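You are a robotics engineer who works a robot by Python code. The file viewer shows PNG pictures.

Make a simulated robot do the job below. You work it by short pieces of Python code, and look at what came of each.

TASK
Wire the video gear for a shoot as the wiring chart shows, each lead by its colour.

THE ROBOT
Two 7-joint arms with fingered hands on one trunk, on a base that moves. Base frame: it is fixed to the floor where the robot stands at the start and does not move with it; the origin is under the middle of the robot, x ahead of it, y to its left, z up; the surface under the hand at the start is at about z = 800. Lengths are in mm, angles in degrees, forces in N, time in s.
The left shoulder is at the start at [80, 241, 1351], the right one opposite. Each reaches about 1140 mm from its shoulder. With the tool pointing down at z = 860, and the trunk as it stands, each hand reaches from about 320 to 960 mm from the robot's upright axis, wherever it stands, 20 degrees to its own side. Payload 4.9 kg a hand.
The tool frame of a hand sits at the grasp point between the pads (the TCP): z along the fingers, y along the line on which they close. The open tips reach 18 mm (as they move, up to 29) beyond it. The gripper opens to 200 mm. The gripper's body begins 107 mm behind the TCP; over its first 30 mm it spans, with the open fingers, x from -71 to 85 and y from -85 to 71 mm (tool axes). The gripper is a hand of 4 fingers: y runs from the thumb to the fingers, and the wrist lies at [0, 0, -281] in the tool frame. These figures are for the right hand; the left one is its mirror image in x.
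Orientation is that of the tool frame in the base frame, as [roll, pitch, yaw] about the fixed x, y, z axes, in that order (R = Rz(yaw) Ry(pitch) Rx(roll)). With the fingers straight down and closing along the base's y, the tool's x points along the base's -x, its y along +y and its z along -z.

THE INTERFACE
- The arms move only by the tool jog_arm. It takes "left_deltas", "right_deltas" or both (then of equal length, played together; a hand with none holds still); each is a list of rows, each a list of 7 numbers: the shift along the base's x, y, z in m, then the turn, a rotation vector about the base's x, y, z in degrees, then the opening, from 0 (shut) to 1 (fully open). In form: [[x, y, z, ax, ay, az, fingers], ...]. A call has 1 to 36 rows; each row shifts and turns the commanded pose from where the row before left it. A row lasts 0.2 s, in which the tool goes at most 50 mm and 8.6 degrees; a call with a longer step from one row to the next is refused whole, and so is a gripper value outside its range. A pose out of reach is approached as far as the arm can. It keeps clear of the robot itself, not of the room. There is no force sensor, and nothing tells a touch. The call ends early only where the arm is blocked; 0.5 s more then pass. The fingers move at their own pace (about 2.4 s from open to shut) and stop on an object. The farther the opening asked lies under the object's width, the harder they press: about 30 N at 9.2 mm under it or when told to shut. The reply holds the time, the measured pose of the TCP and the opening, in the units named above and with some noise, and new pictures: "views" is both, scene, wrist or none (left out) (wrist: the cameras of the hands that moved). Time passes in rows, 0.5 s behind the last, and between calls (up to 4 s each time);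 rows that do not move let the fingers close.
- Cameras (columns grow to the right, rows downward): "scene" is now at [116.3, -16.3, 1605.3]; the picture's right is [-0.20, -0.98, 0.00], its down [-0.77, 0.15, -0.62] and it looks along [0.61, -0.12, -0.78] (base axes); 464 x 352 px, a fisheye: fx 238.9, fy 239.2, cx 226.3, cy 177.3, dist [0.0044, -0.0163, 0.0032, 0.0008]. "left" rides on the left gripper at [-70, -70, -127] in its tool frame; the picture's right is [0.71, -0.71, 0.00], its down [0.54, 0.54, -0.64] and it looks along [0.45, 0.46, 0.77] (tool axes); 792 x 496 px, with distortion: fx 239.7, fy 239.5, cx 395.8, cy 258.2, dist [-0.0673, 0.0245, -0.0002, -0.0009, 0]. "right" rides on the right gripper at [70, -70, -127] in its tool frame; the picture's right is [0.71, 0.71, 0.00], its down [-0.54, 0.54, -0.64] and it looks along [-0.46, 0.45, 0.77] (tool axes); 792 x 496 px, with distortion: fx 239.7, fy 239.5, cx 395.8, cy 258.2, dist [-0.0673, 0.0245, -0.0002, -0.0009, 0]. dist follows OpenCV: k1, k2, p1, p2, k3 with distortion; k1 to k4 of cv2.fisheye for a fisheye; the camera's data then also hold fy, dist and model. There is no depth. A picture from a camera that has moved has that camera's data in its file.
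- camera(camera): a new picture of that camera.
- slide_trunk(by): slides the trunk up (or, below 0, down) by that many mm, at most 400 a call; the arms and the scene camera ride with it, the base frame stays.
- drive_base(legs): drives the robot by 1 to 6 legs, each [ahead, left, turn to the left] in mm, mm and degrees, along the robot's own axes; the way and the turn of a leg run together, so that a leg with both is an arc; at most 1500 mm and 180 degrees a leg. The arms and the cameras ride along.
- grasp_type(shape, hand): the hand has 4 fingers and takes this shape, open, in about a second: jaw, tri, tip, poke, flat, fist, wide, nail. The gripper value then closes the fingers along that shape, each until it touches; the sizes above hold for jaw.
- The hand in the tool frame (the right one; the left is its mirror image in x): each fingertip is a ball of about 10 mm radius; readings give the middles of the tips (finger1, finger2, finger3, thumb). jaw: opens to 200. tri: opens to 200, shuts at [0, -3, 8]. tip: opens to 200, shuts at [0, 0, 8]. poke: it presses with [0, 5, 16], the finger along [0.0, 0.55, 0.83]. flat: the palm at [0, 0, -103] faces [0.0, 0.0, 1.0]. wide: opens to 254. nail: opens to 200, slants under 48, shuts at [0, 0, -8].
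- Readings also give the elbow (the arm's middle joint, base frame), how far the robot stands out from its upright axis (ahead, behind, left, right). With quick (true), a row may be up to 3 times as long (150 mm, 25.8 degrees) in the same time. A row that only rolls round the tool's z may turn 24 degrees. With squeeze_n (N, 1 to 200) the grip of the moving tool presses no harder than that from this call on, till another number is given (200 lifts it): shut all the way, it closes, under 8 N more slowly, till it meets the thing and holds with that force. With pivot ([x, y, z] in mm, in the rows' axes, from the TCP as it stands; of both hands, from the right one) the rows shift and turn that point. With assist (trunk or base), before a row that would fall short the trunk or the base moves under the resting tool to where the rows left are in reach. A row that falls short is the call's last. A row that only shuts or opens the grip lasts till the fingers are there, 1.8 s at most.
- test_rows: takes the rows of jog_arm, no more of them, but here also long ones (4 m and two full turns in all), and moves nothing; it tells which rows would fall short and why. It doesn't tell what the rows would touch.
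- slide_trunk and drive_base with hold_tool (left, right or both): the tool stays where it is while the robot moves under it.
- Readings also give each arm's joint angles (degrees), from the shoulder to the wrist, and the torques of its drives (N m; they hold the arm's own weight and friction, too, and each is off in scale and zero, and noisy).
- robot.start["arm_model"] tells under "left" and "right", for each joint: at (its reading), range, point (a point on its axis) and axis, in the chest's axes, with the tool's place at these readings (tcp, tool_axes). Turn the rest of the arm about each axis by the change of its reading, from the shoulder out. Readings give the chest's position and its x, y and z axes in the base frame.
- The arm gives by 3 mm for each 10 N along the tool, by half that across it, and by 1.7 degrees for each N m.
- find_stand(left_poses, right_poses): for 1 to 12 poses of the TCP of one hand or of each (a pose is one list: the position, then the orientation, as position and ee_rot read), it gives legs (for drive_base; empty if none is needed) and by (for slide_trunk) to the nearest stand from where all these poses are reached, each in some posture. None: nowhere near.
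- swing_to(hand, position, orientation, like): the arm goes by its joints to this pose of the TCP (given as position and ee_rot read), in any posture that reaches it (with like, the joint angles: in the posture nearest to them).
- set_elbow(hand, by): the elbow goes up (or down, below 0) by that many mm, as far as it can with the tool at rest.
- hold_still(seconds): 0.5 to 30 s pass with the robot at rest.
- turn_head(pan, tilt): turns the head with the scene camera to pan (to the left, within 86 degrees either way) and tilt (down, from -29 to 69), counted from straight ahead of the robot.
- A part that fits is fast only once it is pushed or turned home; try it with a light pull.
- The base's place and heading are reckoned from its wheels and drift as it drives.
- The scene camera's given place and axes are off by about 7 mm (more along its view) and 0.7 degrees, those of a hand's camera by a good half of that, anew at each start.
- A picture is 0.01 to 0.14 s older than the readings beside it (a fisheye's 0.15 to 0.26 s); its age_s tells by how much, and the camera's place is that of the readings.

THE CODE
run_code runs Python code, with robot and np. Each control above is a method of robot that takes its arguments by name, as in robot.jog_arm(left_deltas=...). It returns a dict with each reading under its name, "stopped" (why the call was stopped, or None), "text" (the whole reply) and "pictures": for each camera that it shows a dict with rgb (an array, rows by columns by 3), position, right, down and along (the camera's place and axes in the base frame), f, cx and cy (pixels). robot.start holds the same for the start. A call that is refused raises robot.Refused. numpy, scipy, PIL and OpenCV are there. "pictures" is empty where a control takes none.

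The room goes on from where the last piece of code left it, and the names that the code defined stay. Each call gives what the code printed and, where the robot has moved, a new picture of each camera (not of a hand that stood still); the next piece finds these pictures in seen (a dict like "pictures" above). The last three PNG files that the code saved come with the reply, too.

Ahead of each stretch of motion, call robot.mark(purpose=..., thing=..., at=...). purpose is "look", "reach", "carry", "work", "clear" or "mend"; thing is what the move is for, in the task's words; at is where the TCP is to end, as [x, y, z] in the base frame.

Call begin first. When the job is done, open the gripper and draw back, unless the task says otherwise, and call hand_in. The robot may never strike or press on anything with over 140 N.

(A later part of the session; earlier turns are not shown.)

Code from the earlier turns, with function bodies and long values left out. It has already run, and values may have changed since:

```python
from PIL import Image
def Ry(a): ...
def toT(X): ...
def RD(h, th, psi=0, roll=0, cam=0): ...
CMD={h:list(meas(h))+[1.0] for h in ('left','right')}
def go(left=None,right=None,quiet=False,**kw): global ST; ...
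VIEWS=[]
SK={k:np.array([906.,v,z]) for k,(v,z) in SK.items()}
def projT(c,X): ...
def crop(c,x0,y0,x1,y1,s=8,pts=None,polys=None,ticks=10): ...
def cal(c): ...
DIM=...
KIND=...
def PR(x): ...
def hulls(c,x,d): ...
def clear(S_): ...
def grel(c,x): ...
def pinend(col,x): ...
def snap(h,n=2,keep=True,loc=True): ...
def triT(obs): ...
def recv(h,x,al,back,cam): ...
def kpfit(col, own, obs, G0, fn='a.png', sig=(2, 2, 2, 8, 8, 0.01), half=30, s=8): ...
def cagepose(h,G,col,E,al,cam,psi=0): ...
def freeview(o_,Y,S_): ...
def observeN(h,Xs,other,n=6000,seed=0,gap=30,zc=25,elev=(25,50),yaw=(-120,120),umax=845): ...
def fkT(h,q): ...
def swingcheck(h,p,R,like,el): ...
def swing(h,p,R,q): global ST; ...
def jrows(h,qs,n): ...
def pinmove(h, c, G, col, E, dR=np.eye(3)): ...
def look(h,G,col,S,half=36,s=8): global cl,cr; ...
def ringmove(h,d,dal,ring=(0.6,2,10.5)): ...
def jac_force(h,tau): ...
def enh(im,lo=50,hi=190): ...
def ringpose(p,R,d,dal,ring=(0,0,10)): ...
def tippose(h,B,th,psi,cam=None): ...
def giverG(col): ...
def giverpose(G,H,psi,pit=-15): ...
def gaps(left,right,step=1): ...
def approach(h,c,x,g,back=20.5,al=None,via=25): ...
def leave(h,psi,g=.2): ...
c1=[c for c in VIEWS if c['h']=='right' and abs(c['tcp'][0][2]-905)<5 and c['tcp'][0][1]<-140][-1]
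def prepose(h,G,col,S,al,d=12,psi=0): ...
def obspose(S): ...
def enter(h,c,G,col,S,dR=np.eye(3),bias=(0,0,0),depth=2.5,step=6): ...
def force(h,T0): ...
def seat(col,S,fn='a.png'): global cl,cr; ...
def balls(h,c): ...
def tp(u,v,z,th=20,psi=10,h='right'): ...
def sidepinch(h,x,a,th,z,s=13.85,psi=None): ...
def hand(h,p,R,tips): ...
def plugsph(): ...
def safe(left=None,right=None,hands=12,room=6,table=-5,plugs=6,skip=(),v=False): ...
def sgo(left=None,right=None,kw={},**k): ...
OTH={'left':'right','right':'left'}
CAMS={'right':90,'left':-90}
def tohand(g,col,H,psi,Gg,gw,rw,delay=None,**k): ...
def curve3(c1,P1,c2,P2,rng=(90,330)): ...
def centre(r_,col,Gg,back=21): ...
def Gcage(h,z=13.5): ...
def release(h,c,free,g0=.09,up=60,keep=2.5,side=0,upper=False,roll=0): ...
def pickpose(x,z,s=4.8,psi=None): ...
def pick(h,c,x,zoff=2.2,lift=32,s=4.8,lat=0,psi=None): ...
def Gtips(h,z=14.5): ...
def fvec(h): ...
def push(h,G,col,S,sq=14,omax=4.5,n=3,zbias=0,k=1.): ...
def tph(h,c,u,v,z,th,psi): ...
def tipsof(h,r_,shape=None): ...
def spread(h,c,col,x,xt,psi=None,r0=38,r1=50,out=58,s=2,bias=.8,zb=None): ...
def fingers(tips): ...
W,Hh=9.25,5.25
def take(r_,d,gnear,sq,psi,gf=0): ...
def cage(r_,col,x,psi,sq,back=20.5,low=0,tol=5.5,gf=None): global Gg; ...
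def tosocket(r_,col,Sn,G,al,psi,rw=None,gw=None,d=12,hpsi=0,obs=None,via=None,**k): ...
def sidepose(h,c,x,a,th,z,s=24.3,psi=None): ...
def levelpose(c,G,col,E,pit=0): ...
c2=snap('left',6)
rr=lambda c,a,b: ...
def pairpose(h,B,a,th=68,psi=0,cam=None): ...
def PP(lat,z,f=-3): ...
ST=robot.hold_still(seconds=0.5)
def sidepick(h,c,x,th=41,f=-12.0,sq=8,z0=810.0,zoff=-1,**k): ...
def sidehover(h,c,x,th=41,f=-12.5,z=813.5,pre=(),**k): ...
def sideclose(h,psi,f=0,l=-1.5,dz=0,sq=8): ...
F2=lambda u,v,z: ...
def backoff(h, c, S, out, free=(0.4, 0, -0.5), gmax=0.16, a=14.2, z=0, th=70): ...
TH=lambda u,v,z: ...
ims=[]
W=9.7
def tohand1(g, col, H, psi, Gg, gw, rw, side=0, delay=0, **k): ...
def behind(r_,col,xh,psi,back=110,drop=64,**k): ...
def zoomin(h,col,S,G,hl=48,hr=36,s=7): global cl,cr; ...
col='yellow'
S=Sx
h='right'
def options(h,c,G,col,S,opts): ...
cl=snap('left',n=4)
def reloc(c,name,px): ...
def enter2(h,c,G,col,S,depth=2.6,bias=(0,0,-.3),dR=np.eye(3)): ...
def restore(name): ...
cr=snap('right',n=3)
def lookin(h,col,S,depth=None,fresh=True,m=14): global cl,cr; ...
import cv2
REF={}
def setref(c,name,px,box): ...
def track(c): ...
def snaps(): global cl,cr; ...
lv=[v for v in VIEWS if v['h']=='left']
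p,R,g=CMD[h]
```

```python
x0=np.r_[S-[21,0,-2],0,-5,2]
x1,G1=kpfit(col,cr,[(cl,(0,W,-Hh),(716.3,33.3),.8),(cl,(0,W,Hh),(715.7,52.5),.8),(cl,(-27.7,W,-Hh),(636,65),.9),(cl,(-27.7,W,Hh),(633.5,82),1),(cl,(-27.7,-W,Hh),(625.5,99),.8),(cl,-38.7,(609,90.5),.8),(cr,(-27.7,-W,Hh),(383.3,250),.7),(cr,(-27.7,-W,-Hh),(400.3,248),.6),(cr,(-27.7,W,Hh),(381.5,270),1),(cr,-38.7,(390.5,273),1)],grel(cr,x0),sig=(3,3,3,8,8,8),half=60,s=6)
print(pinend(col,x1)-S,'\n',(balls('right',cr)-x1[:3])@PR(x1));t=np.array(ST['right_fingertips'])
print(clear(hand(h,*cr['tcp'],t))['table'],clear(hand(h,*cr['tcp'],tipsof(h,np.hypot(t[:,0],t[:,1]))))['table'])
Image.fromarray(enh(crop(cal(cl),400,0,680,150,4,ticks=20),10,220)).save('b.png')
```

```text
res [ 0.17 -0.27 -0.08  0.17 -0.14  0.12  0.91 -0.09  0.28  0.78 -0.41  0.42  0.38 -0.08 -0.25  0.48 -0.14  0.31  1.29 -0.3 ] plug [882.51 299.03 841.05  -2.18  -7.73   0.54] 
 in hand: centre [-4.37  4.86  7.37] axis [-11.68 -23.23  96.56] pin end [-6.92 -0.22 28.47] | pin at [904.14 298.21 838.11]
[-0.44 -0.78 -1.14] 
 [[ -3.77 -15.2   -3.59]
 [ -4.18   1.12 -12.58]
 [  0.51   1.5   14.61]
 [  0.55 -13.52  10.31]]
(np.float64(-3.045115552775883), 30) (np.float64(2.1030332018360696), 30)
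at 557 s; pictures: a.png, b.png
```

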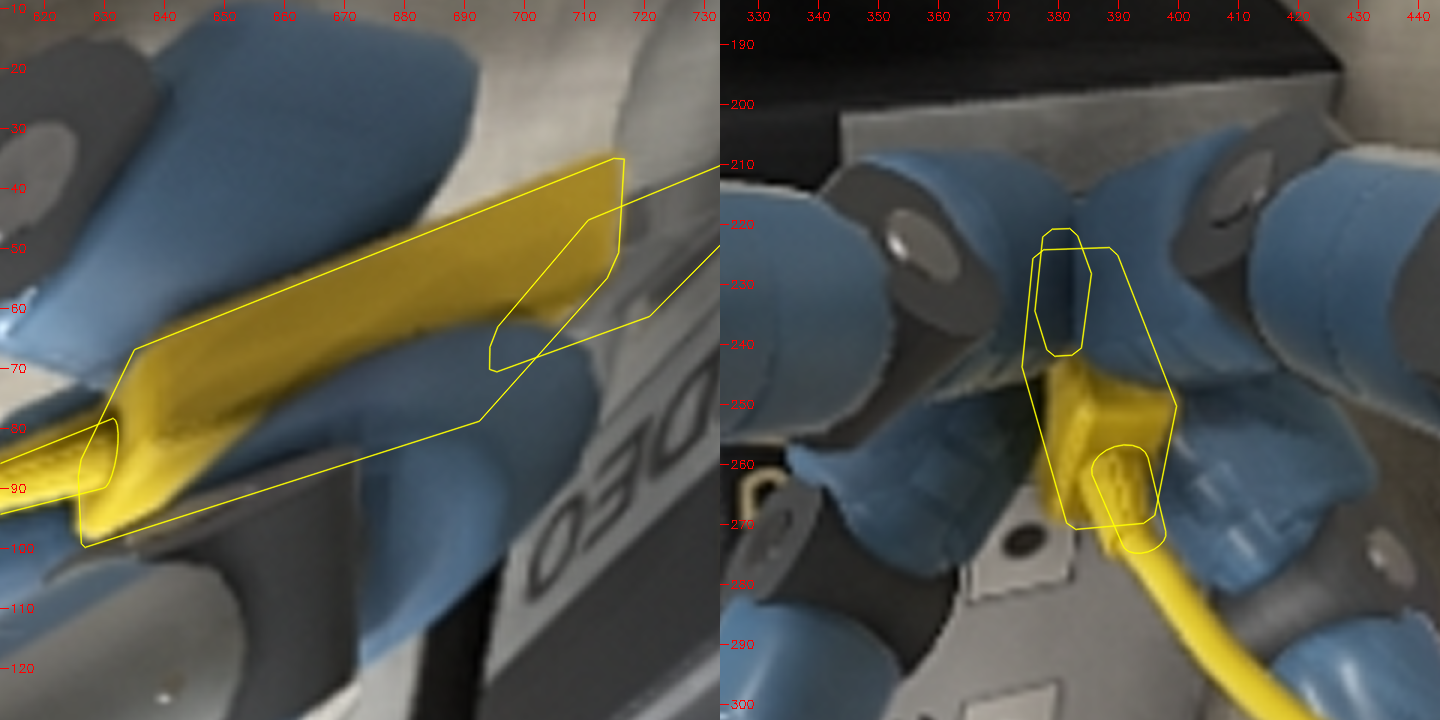

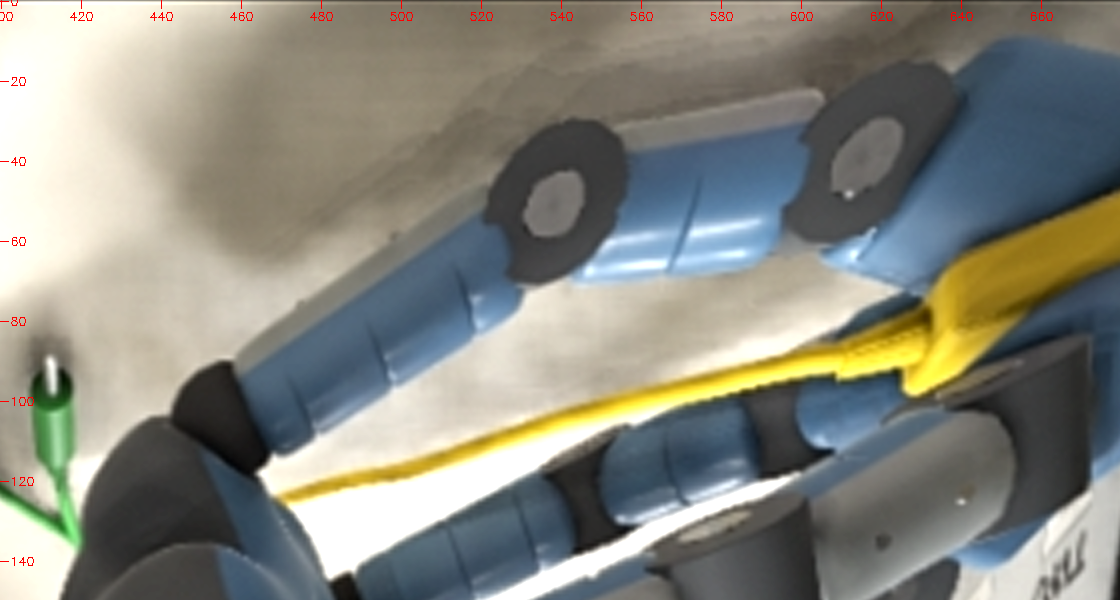

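```python
p,R,g=CMD[h]
go(right=[(*ringpose(p,R,[.5,-.3,3.4],-1.2),None,1.2,2)],quiet=True)
lookin(h,col,S,depth=1);print(balls(h,cr)-S)
```

```text
left off [-0.23 -0.23 -0.19] [-0.    0.07 -0.21] 1 sockets
right off [-2.88  3.12  2.57] [0.08 0.17 0.18] 7 sockets
shift [ 1.74 -1.54] off [-1.01  1.75  0.28]
force [-9.2 -1.6  5.8] ring [-22.4  -6.9   4.5] r [10.  16.3 13.6 11.3] tilt 21.9
[[-25.77 -14.71  -0.85]
 [-26.57   0.94  -9.03]
 [-17.43   0.22  15.06]
 [-19.69 -14.2   12.98]]
at 558 s; pictures: scene, a.png
```

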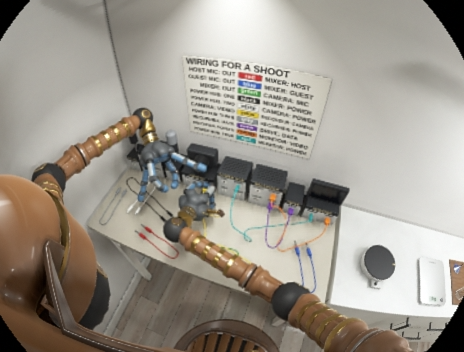

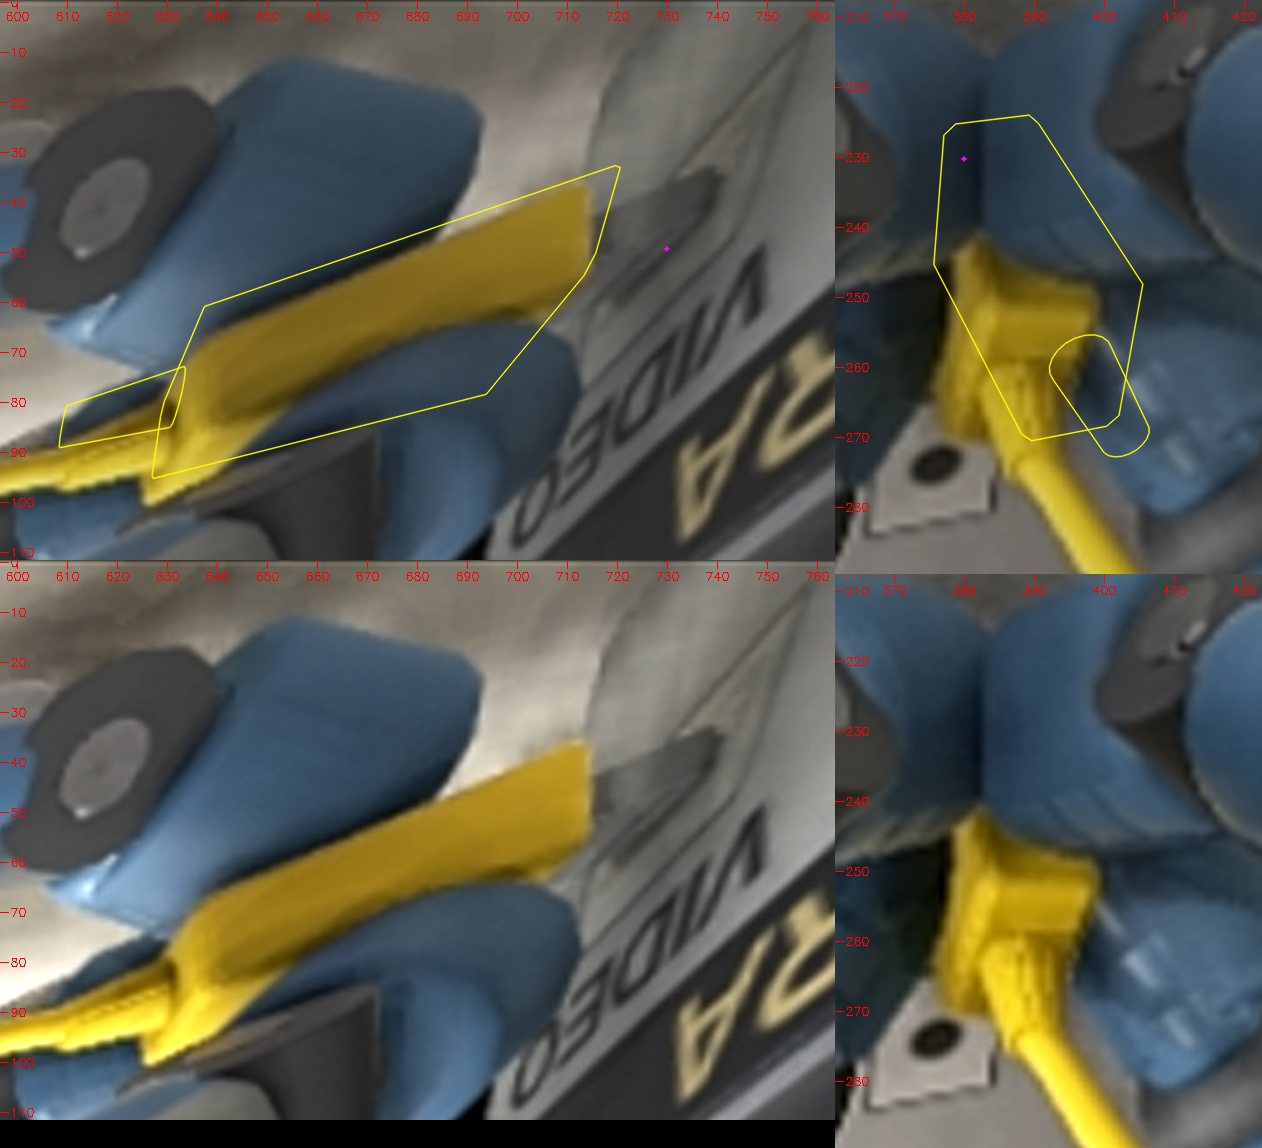

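```python
lv=[v for v in VIEWS if v['h']=='left' and np.abs(v['cmd'][0]-CMD['left'][0]).max()<.01];print(len(lv))
c1=lv[0];track(c1);c2=snap('left',n=8);track(c2);ims=[]
hp=np.array([S+[0,a*7,b*2.25] for a in(1,-1) for b in(1,-1)]+[S])
for c in (c1,c2):
    c=cal(c);ims.append(enh(crop(c,700,15,765,85,12,pts=projT(c,hp)),50,190))
Image.fromarray(np.hstack(ims)).save('a.png')
rvw=[v for v in VIEWS if v['h']=='right'];c=cal(rvw[-12]);print([ (i,toT(v['position']).round()) for i,v in enumerate(rvw[-16:])]);print({k:v.round(2) for k,v in SK.items()})
```

```text
Traceback (most recent call last):
  File "code315", line 1, in <module>
    lv=[v for v in VIEWS if v['h']=='left' and np.abs(v['cmd'][0]-CMD['left'][0]).max()<.01];print(len(lv))
                                                      ~^^^^^^^
KeyError: 'cmd'
at 558 s; pictures: none, as the robot has not moved
```

```python
lv=[v for v in VIEWS[-40:] if v['h']=='left' and np.abs(v['cmd'][0]-CMD['left'][0]).max()<.01];print(len(lv))
c1=lv[0];track(c1);c2=snap('left',n=8);track(c2);ims=[]
hp=np.array([S+[0,a*7,b*2.25] for a in(1,-1) for b in(1,-1)]+[S])
for c in (c1,c2):
    c=cal(c);ims.append(enh(crop(c,700,15,765,85,12,pts=projT(c,hp)),50,190))
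Image.fromarray(np.hstack(ims)).save('a.png')
print({k:v.round(2).tolist() for k,v in SK.items()})
```

```text
7
shift [ 3.04 -0.66] off [-1.2   2.24  0.05]
left off [-0.24 -0.24 -0.18] [-0.    0.07 -0.21] 1 sockets
shift [ 1.74 -1.54] off [-1.01  1.74  0.28]
{'hmic': [905.5, 690.6, 839.55], 'mHOST': [905.31, 610.99, 839.49], 'mGUEST': [905.15, 551.31, 839.46], 'mPOWER': [905.24, 610.82, 894.49], 'mOUT': [905.08, 551.08, 894.43], 'gmic': [904.96, 471.52, 839.35], 'cMIC': [904.79, 394.71, 839.31], 'cPOWER': [904.7, 346.78, 839.28], 'cVIDEO': [904.59, 298.98, 839.25], 'ONE': [904.29, 226.88, 894.2], 'FOUR': [904.17, 166.93, 894.17], 'TWO': [904.41, 226.9, 839.21], 'THREE': [904.25, 166.96, 839.19], 'rPOWER': [904.02, 88.92, 894.1], 'rSCREEN': [903.87, 24.92, 894.04], 'rCAMERA': [904.02, 89.06, 839.16], 'rDATA': [903.9, 24.88, 838.93], 'drive': [903.71, -58.22, 838.95], 'moPOWER': [903.48, -143.3, 838.9], 'moVIDEO': [903.34, -213.49, 838.86]}
at 558 s; pictures: a.png
```

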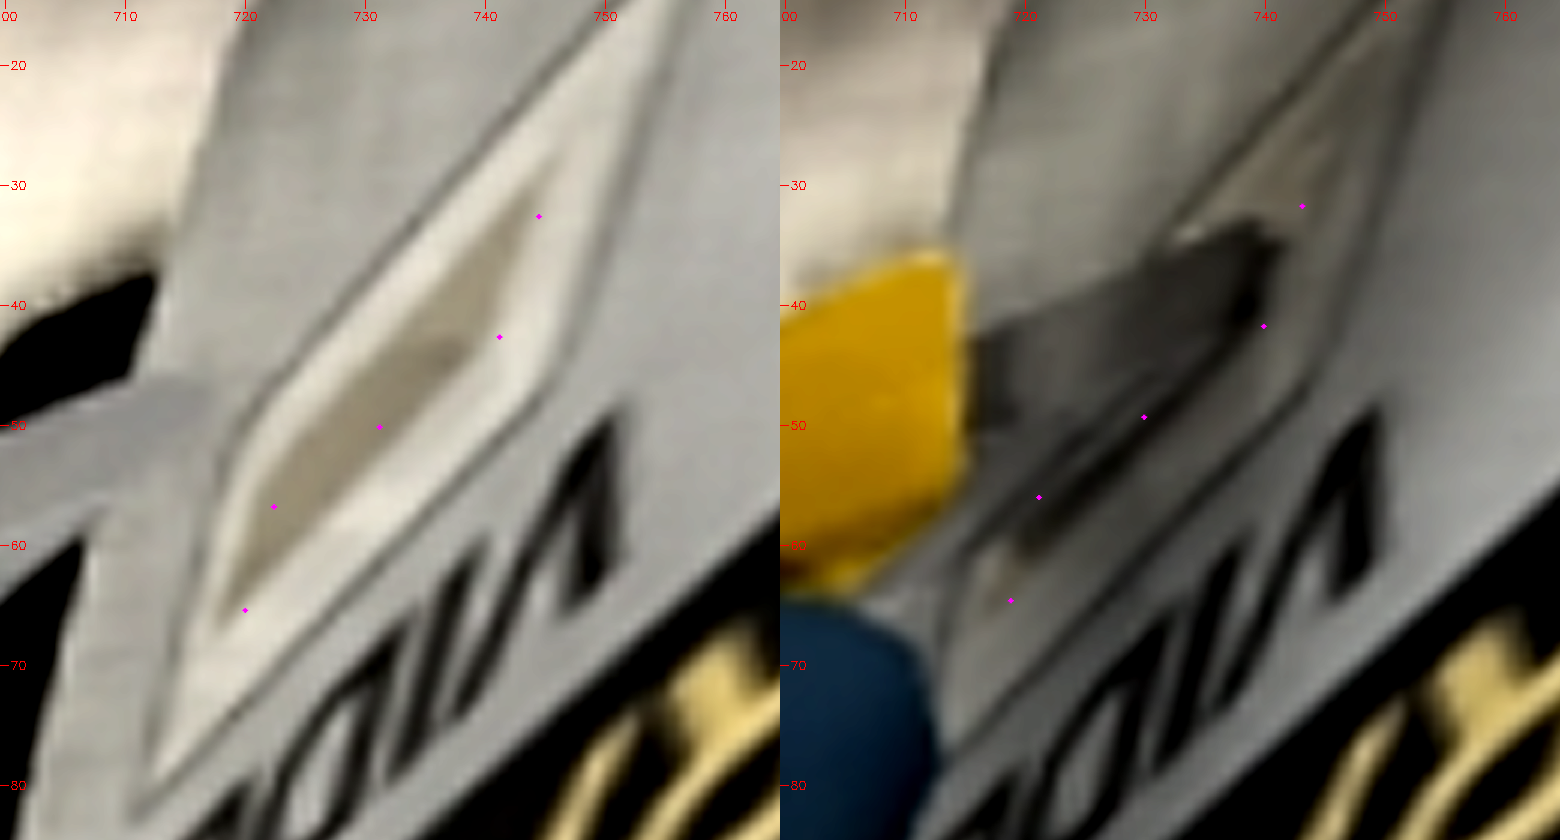

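```python
REF['left']['px']=REF['left']['px']+[-.6,-1.5]
p,R,g=CMD[h]
go(right=[(p+[-3.2,1.6,2.2],R,None,2),(p+[-4.5,2.3,3.2],R,None,2)],squeeze_n=22,quiet=True)
lookin(h,col,S,depth=0);print(balls(h,cr)-S)
```

```text
left off [ 0.15 -0.26 -0.45] [-0.04  0.1  -0.24] 1 sockets
right off [1.95 0.71 0.28] [-0.    0.28 -0.05] 7 sockets
shift [ 0.48 -0.75] off [ 0.24 -0.13 -0.26]
force [-1.9  1.3  1.1] ring [-21.9  -7.    5.8] r [10.  15.4 13.7 11.2] tilt 22.0
[[-25.48 -14.84   0.06]
 [-25.56   0.85  -7.27]
 [-18.45  -0.12  16.76]
 [-18.04 -13.71  13.72]]
at 559 s; pictures: scene, a.png
```

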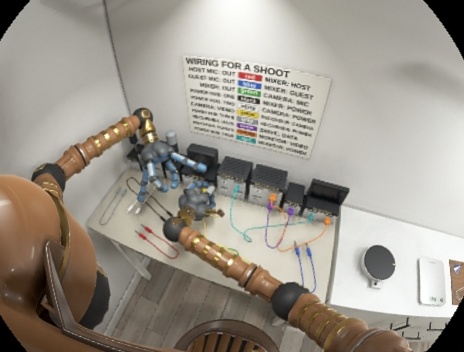

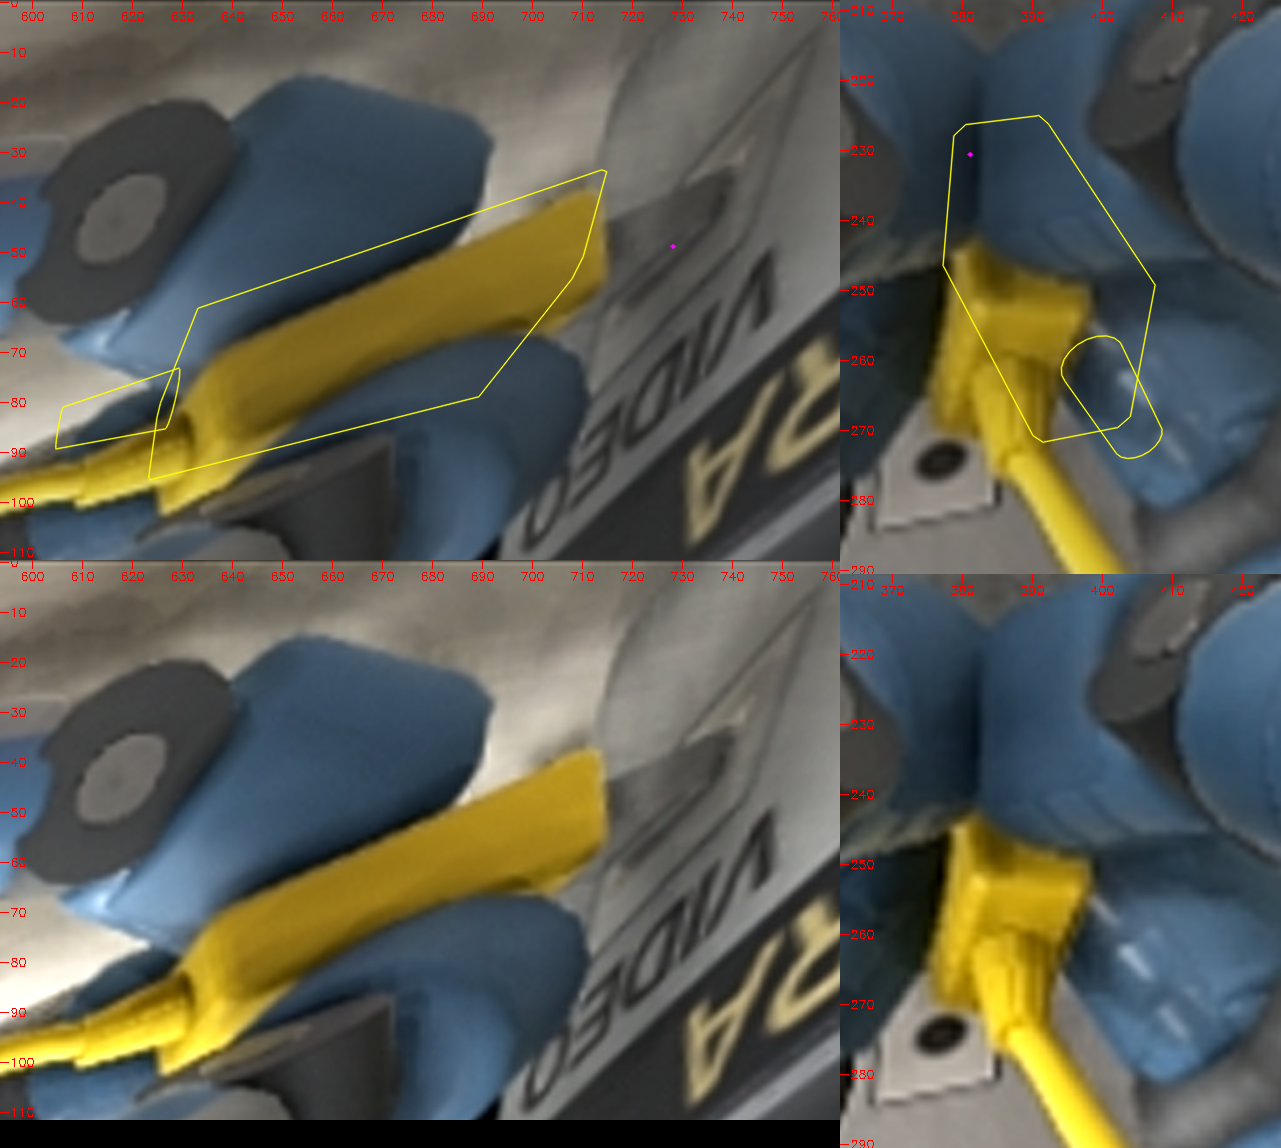

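```python
p,R,g=CMD[h]
go(right=[(p+[4.5,-1.5,-1.2],R,None,2.2),(p+[9,-3.0,-2.8],R,None,1.5)],squeeze_n=200,quiet=True)
lookin(h,col,S,depth=2);print(balls(h,cr)-S)
```

```text
left off [-0.85 -0.46  0.16] [ 0.    0.09 -0.23] 1 sockets
right off [-5.81  3.49  3.38] [0.05 0.18 0.23] 7 sockets
shift [ 5.54 -3.2 ] off [-1.37  2.02  1.06]
force [-16.   -1.4   6.9] ring [-21.7  -7.    6.3] r [ 9.3 15.6 13.7 10.1] tilt 21.9
[[-25.83 -14.46   1.41]
 [-25.26   0.02  -7.12]
 [-17.26  -0.3   17.09]
 [-18.48 -13.15  13.86]]
at 561 s; pictures: scene, a.png
```

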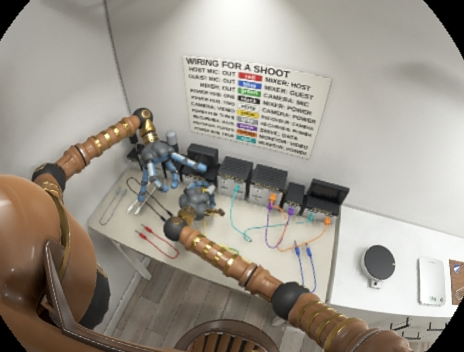

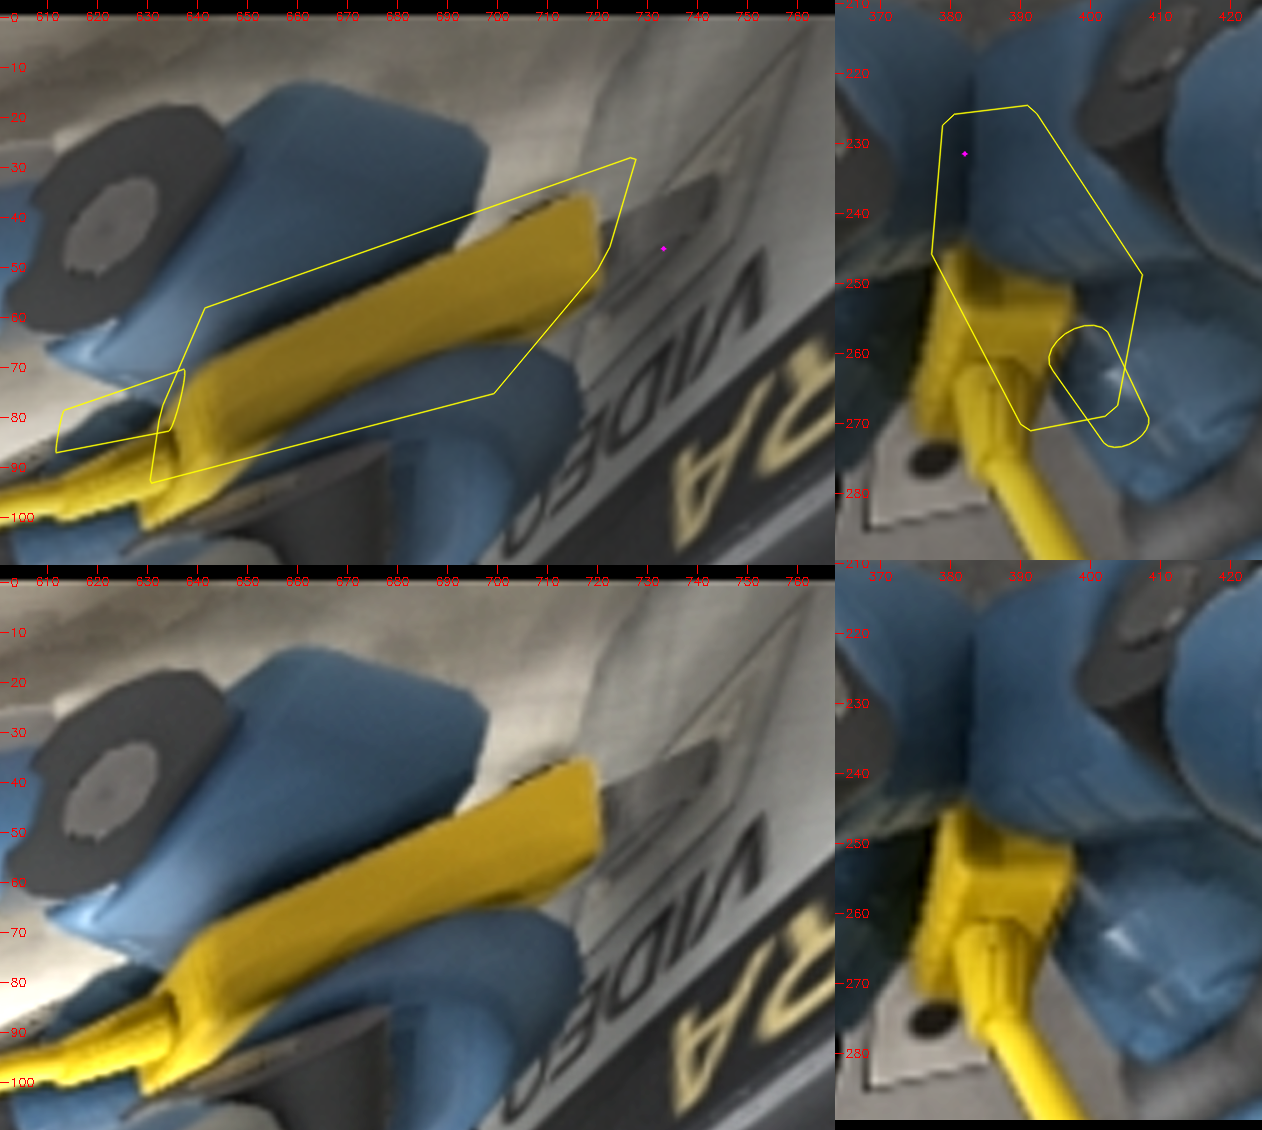

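```python
p,R,g=CMD[h]
go(right=[(*ringpose(p,R,[.6,-.3,-7],1.6),None,1.5,2)],quiet=True)
lookin(h,col,S,depth=2);print(balls(h,cr)-S)
```

```text
left off [-0.68 -0.82  0.09] [ 0.03  0.04 -0.31] 1 sockets
right off [-6.03  3.32  8.71] [ 0.36 -0.89  0.48] 7 sockets
shift [ 6.26 -4.21] off [-1.47  2.21  1.35]
force [-19.8  -3.8  22.2] ring [-20.5  -7.5   5.3] r [ 8.  14.8 14.1 10.1] tilt 22.4
[[-23.97 -14.24   0.76]
 [-24.88  -0.88  -7.85]
 [-15.37  -1.31  15.98]
 [-17.91 -13.62  12.35]]
at 562 s; pictures: scene, a.png
```

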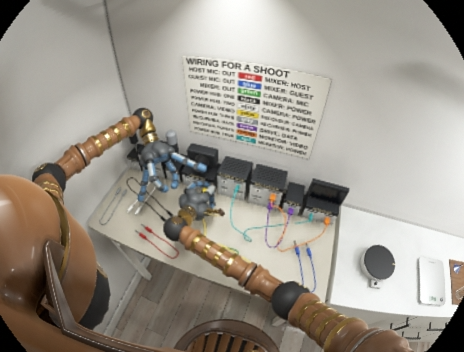

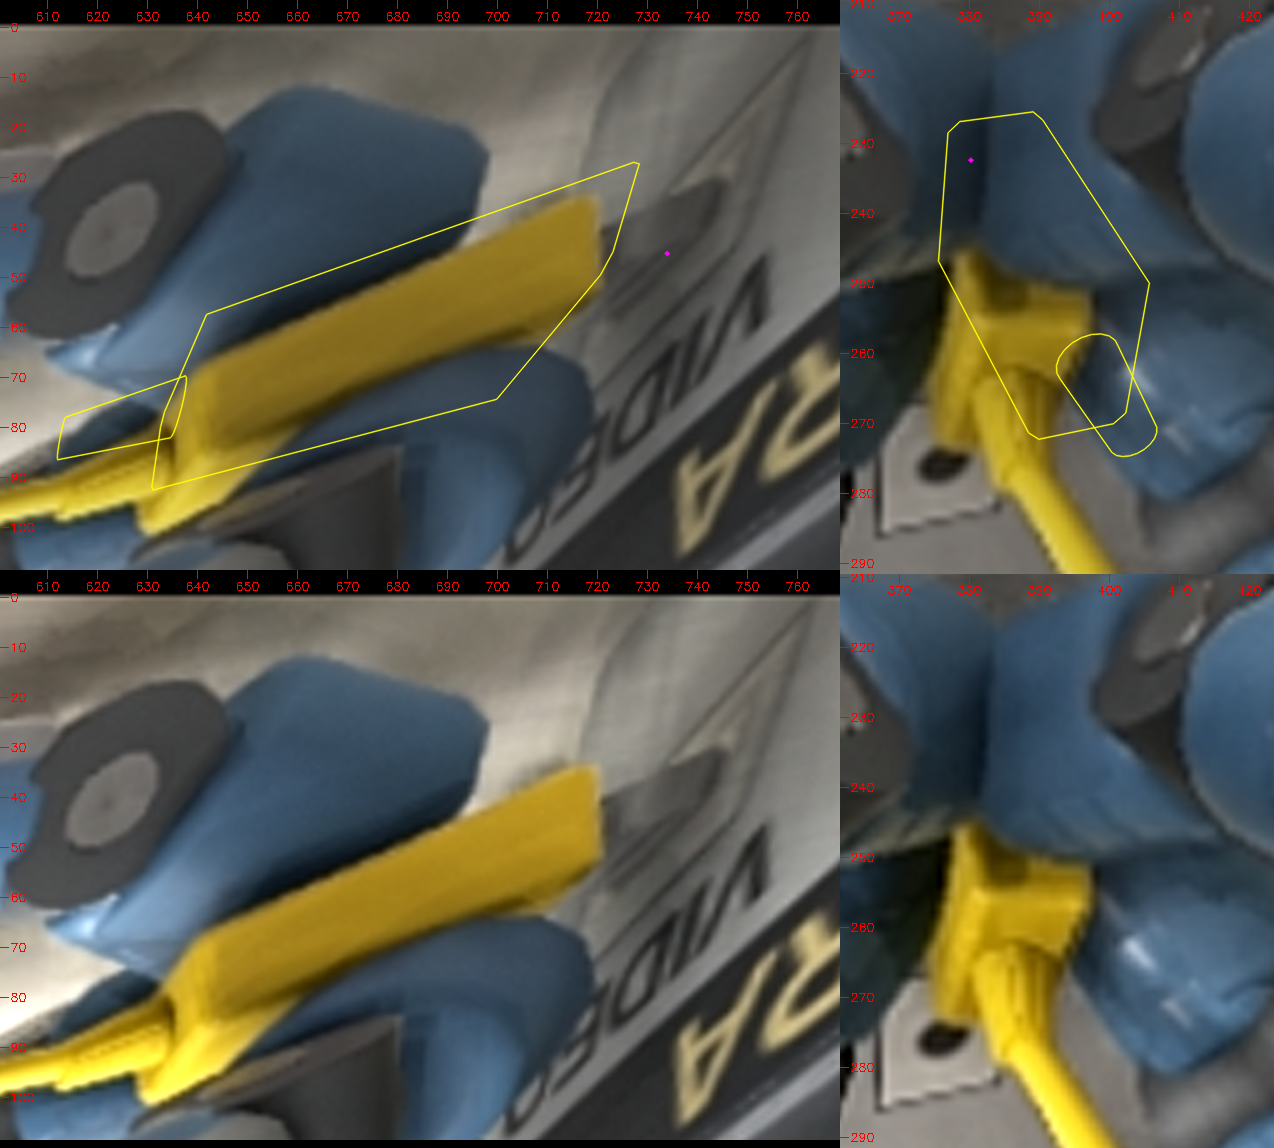

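```python
p,R,g=CMD[h]
go(right=[(p+[-6,2,4.5],R,None,2.2)],quiet=True)
go(right=[(None,None,None),(*ringpose(p,R,[-6,2,0],1.3),None,1.2,2)],squeeze_n=8,quiet=True)
lookin(h,col,S,depth=1);print(balls(h,cr)-S)
```

```text
left off [ 0.09 -0.11 -0.42] [ 0.01  0.1  -0.25] 1 sockets
right off [0.58 1.58 3.33] [ 0.19 -0.44 -0.18] 5 sockets
shift [ 0.81 -0.72] off [ 0.08  0.15 -0.  ]
force [-4.4 -1.1  6.3] ring [-19.   -8.1   0.6] r [10.6 14.9 16.8 13.9] tilt 24.2
[[-23.23 -15.9   -6.51]
 [-24.05  -0.22 -13.16]
 [-12.63  -0.36  12.53]
 [-16.22 -16.04   9.62]]
at 564 s; pictures: scene, right, a.png
```

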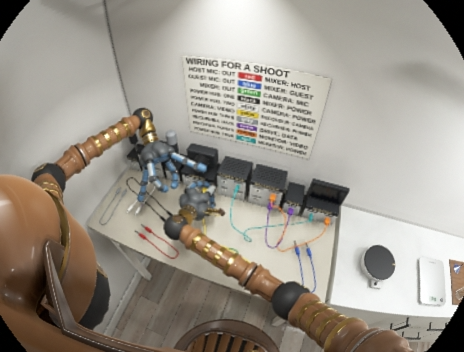

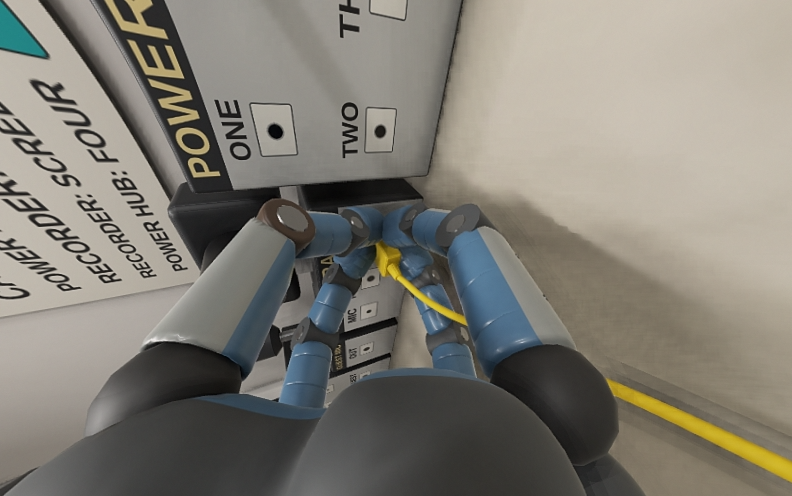

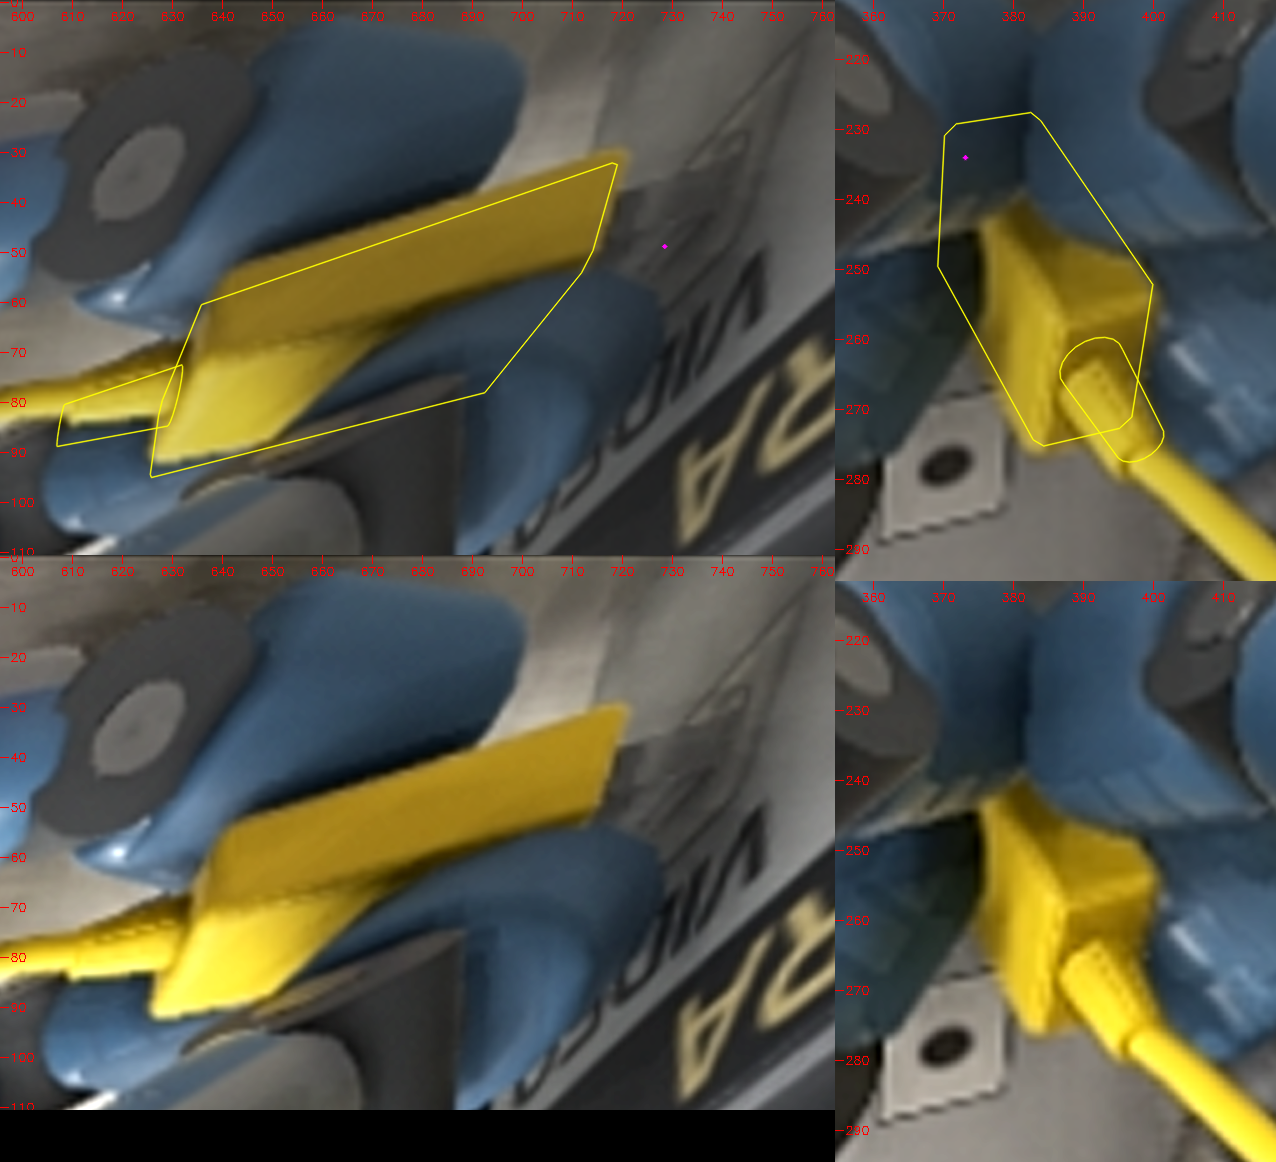

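```python
p,R,g=CMD[h]
go(right=[(p+[2.5,-.7,.3],R,None,2),(*ringpose(p,R,[8.5,-2.4,.6],-1),None,1.6,2)],squeeze_n=15,quiet=True)
lookin(h,col,S,depth=4);print(balls(h,cr)-S)
```

```text
left off [-0.49 -0.99 -0.01] [ 0.03  0.08 -0.23] 1 sockets
right off [-4.22  3.07  3.07] [ 0.19 -0.32  0.38] 6 sockets
shift [ 4.3 -2.9] off [-0.97  1.44  0.9 ]
force [-11.7  -2.    6.2] ring [-16.1  -8.8   0.5] r [ 9.1 14.4 15.7 11.7] tilt 23.3
[[-19.89 -15.45  -5.34]
 [-21.26  -2.07 -12.51]
 [-10.75  -1.64  12.43]
 [-12.4  -16.03   7.48]]
at 566 s; pictures: scene, a.png
```

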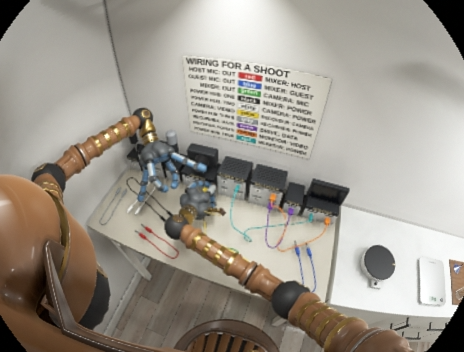

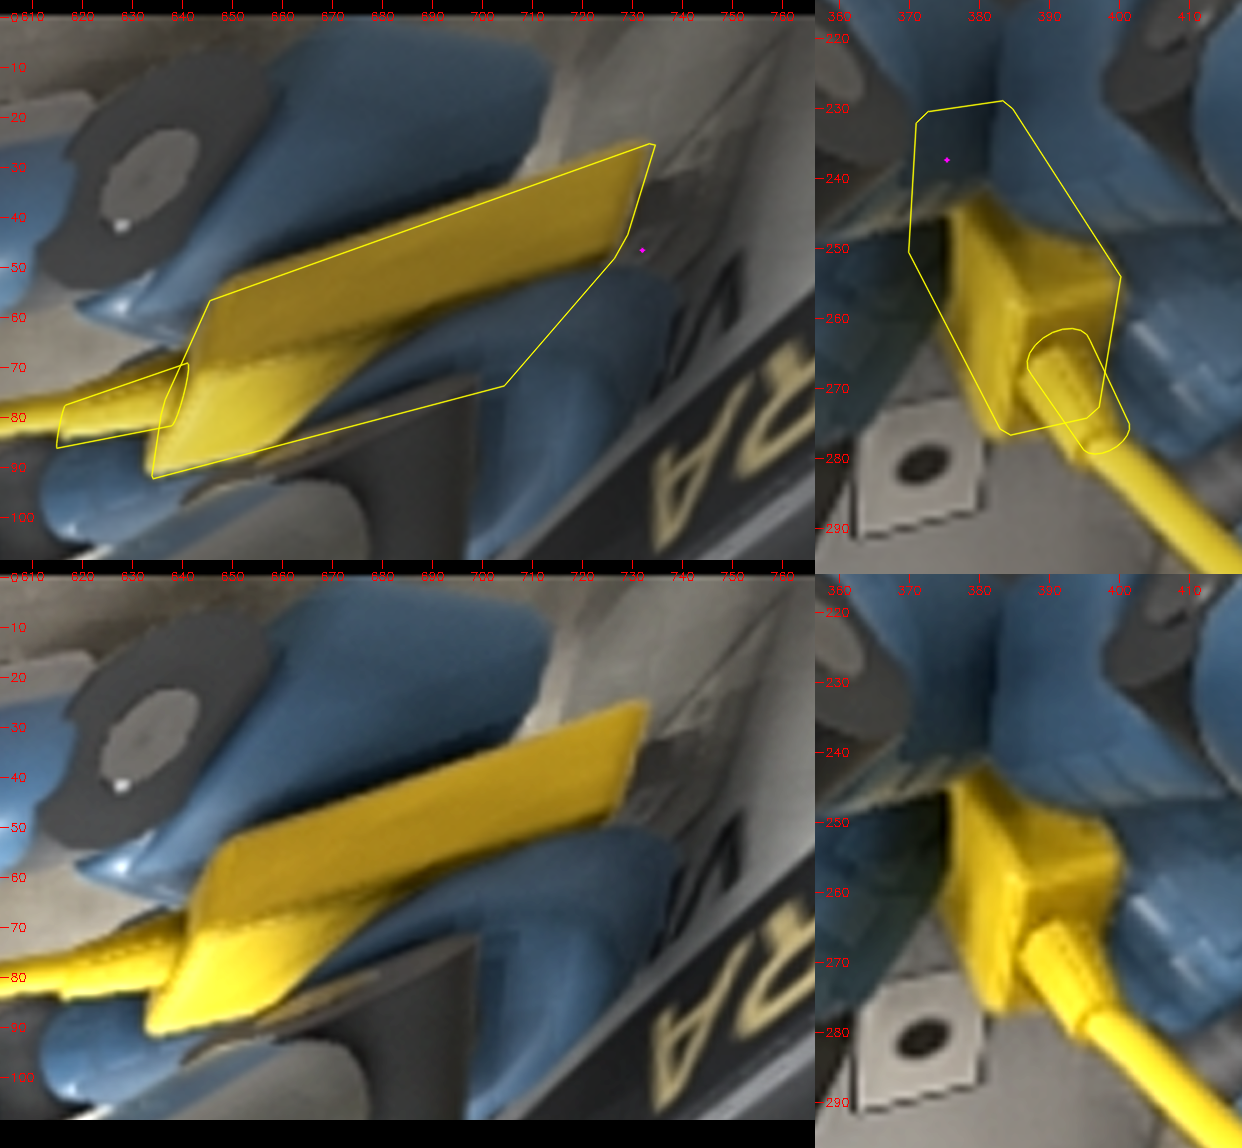

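```python
def backoff(h,c,S,out,free=(1.5,1.3,.5),g1=.13,z=0,th=69,tilt=26.5):
    # let go of a partly seated plug and set the lower pair of tips behind its rear face; the opening only grows
    p,R,g=CMD[h];free=np.array(free,float);p0=c['tcp'][0]-free;ring=(balls(h,c)-S).mean(0);dv=-ring[1];dz=-ring[2]
    pb,Rb,gb=pairpose(h,S+[-27.7-out-12,0,z],(10+100*g1)/2**.5,th);pb=pb-free
    dal=max(0,tilt-np.degrees(np.arcsin(-R[2,2])));pm=(p+p0)/2;R0=RD(h,90-tilt,0,0,CAMS[h])
    rp=lambda d:(S+d-free-R0@[0,0,7.5],R0)
    return [(pm,R,0,12),(*ringpose(p0,R,[-.5,dv*.1,0],dal*.5),g1,10,3),(*rp([ring[0]-4,ring[1]*.35,.5]),g1,7,3),(*rp([ring[0]-9,0,.5]),g1,7,3),(*rp([-27.7-out-7,0,2]),g1,9,3),(pb+[-1.5,0,-4],Ry(1.5)@Rb,g1,7,3),(pb,Rb,g1,4,3)]
w=backoff(h,cr,S,4.2)
for t in w: print(t[0]-S,round(np.degrees(np.arcsin(-t[1][2,2])),1),t[2],clear(hand(h,t[0],t[1],tipsof(h,10+100*max(t[2],.035))))['table'])
sgo(right=w,kw=dict(squeeze_n=200,quiet=True),room=-5,table=-8)
lookin(h,col,S,depth=4);print(balls(h,cr)-S)
```

```text
[-19.54 -10.7   -0.34] 23.6 0 (np.float64(-1.9849878675860282), 30)
[-22.8   -8.94   1.18] 25.0 0.13 (np.float64(-1.9262874954342806), 30)
[-28.29  -4.38   3.35] 26.5 0.13 (np.float64(5.704241489879109), 5)
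[-33.29  -1.3    3.35] 26.5 0.13 (np.float64(5.704241489879109), 5)
[-47.11  -1.3    4.85] 26.5 0.13 (np.float64(7.204241489879109), 5)
[-48.54  -1.3   13.55] 22.5 0.13 (np.float64(12.167614946337721), 12)
[-47.04  -1.3   17.55] 21.0 0.13 (np.float64(14.735471265647675), 30)
{'r:table': (-8.5, 0, 30), 'r:cam': (-3.2, 1, 54), 'r:hub': (2.9, 1, 59), 'r:lens': (20.4, 0, 46), 'b:hands': (17.8, 5, 54, 78)} 12 rows
Traceback (most recent call last):
  File "code322", line 10, in <module>
    sgo(right=w,kw=dict(squeeze_n=200,quiet=True),room=-5,table=-8)
    ~~~^^^^^^^^^^^^^^^^^^^^^^^^^^^^^^^^^^^^^^^^^^^^^^^^^^^^^^^^^^^^
  File "code151", line 35, in sgo
    safe(left,right,**k);return go(left=left,right=right,**kw)
    ~~~~^^^^^^^^^^^^^^^^
  File "code151", line 33, in safe
    if bad: raise RuntimeError(str(bad))
            ^^^^^^^^^^^^^^^^^^^^^^^^^^^^
RuntimeError: {('r', 'table'): (-8.5, 0, 30)}
at 566 s; pictures: scene
```

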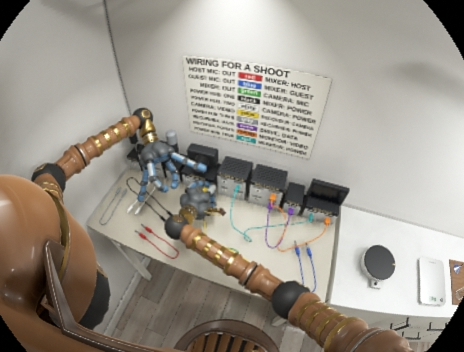

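```python
sgo(right=w,kw=dict(squeeze_n=200,quiet=True),room=-5,table=-10)
lookin(h,col,S,depth=4);print(balls(h,cr)-S)
```

```text
{'r:table': (-8.5, 0, 30), 'r:cam': (-3.2, 1, 54), 'r:hub': (2.9, 1, 59), 'r:lens': (20.4, 0, 46), 'b:hands': (17.8, 5, 54, 78)} 12 rows
left off [-0.07  0.19 -0.27] [-0.01  0.1  -0.21] 1 sockets
right off [2.13 2.12 1.43] [-0.01  0.23  0.16] 7 sockets
shift [ 0.46 -0.39] off [ 0.1   0.06 -0.15]
force [ 1.1  1.6 -2. ] ring [-37.3   1.3  16. ] r [21.8 24.5 23.1 23. ] tilt 21.2
[[-42.91 -14.31   1.39]
 [-43.48  17.93  -0.41]
 [-31.34  16.77  31.67]
 [-31.5  -15.33  31.32]]
at 569 s; pictures: scene, right, a.png
```

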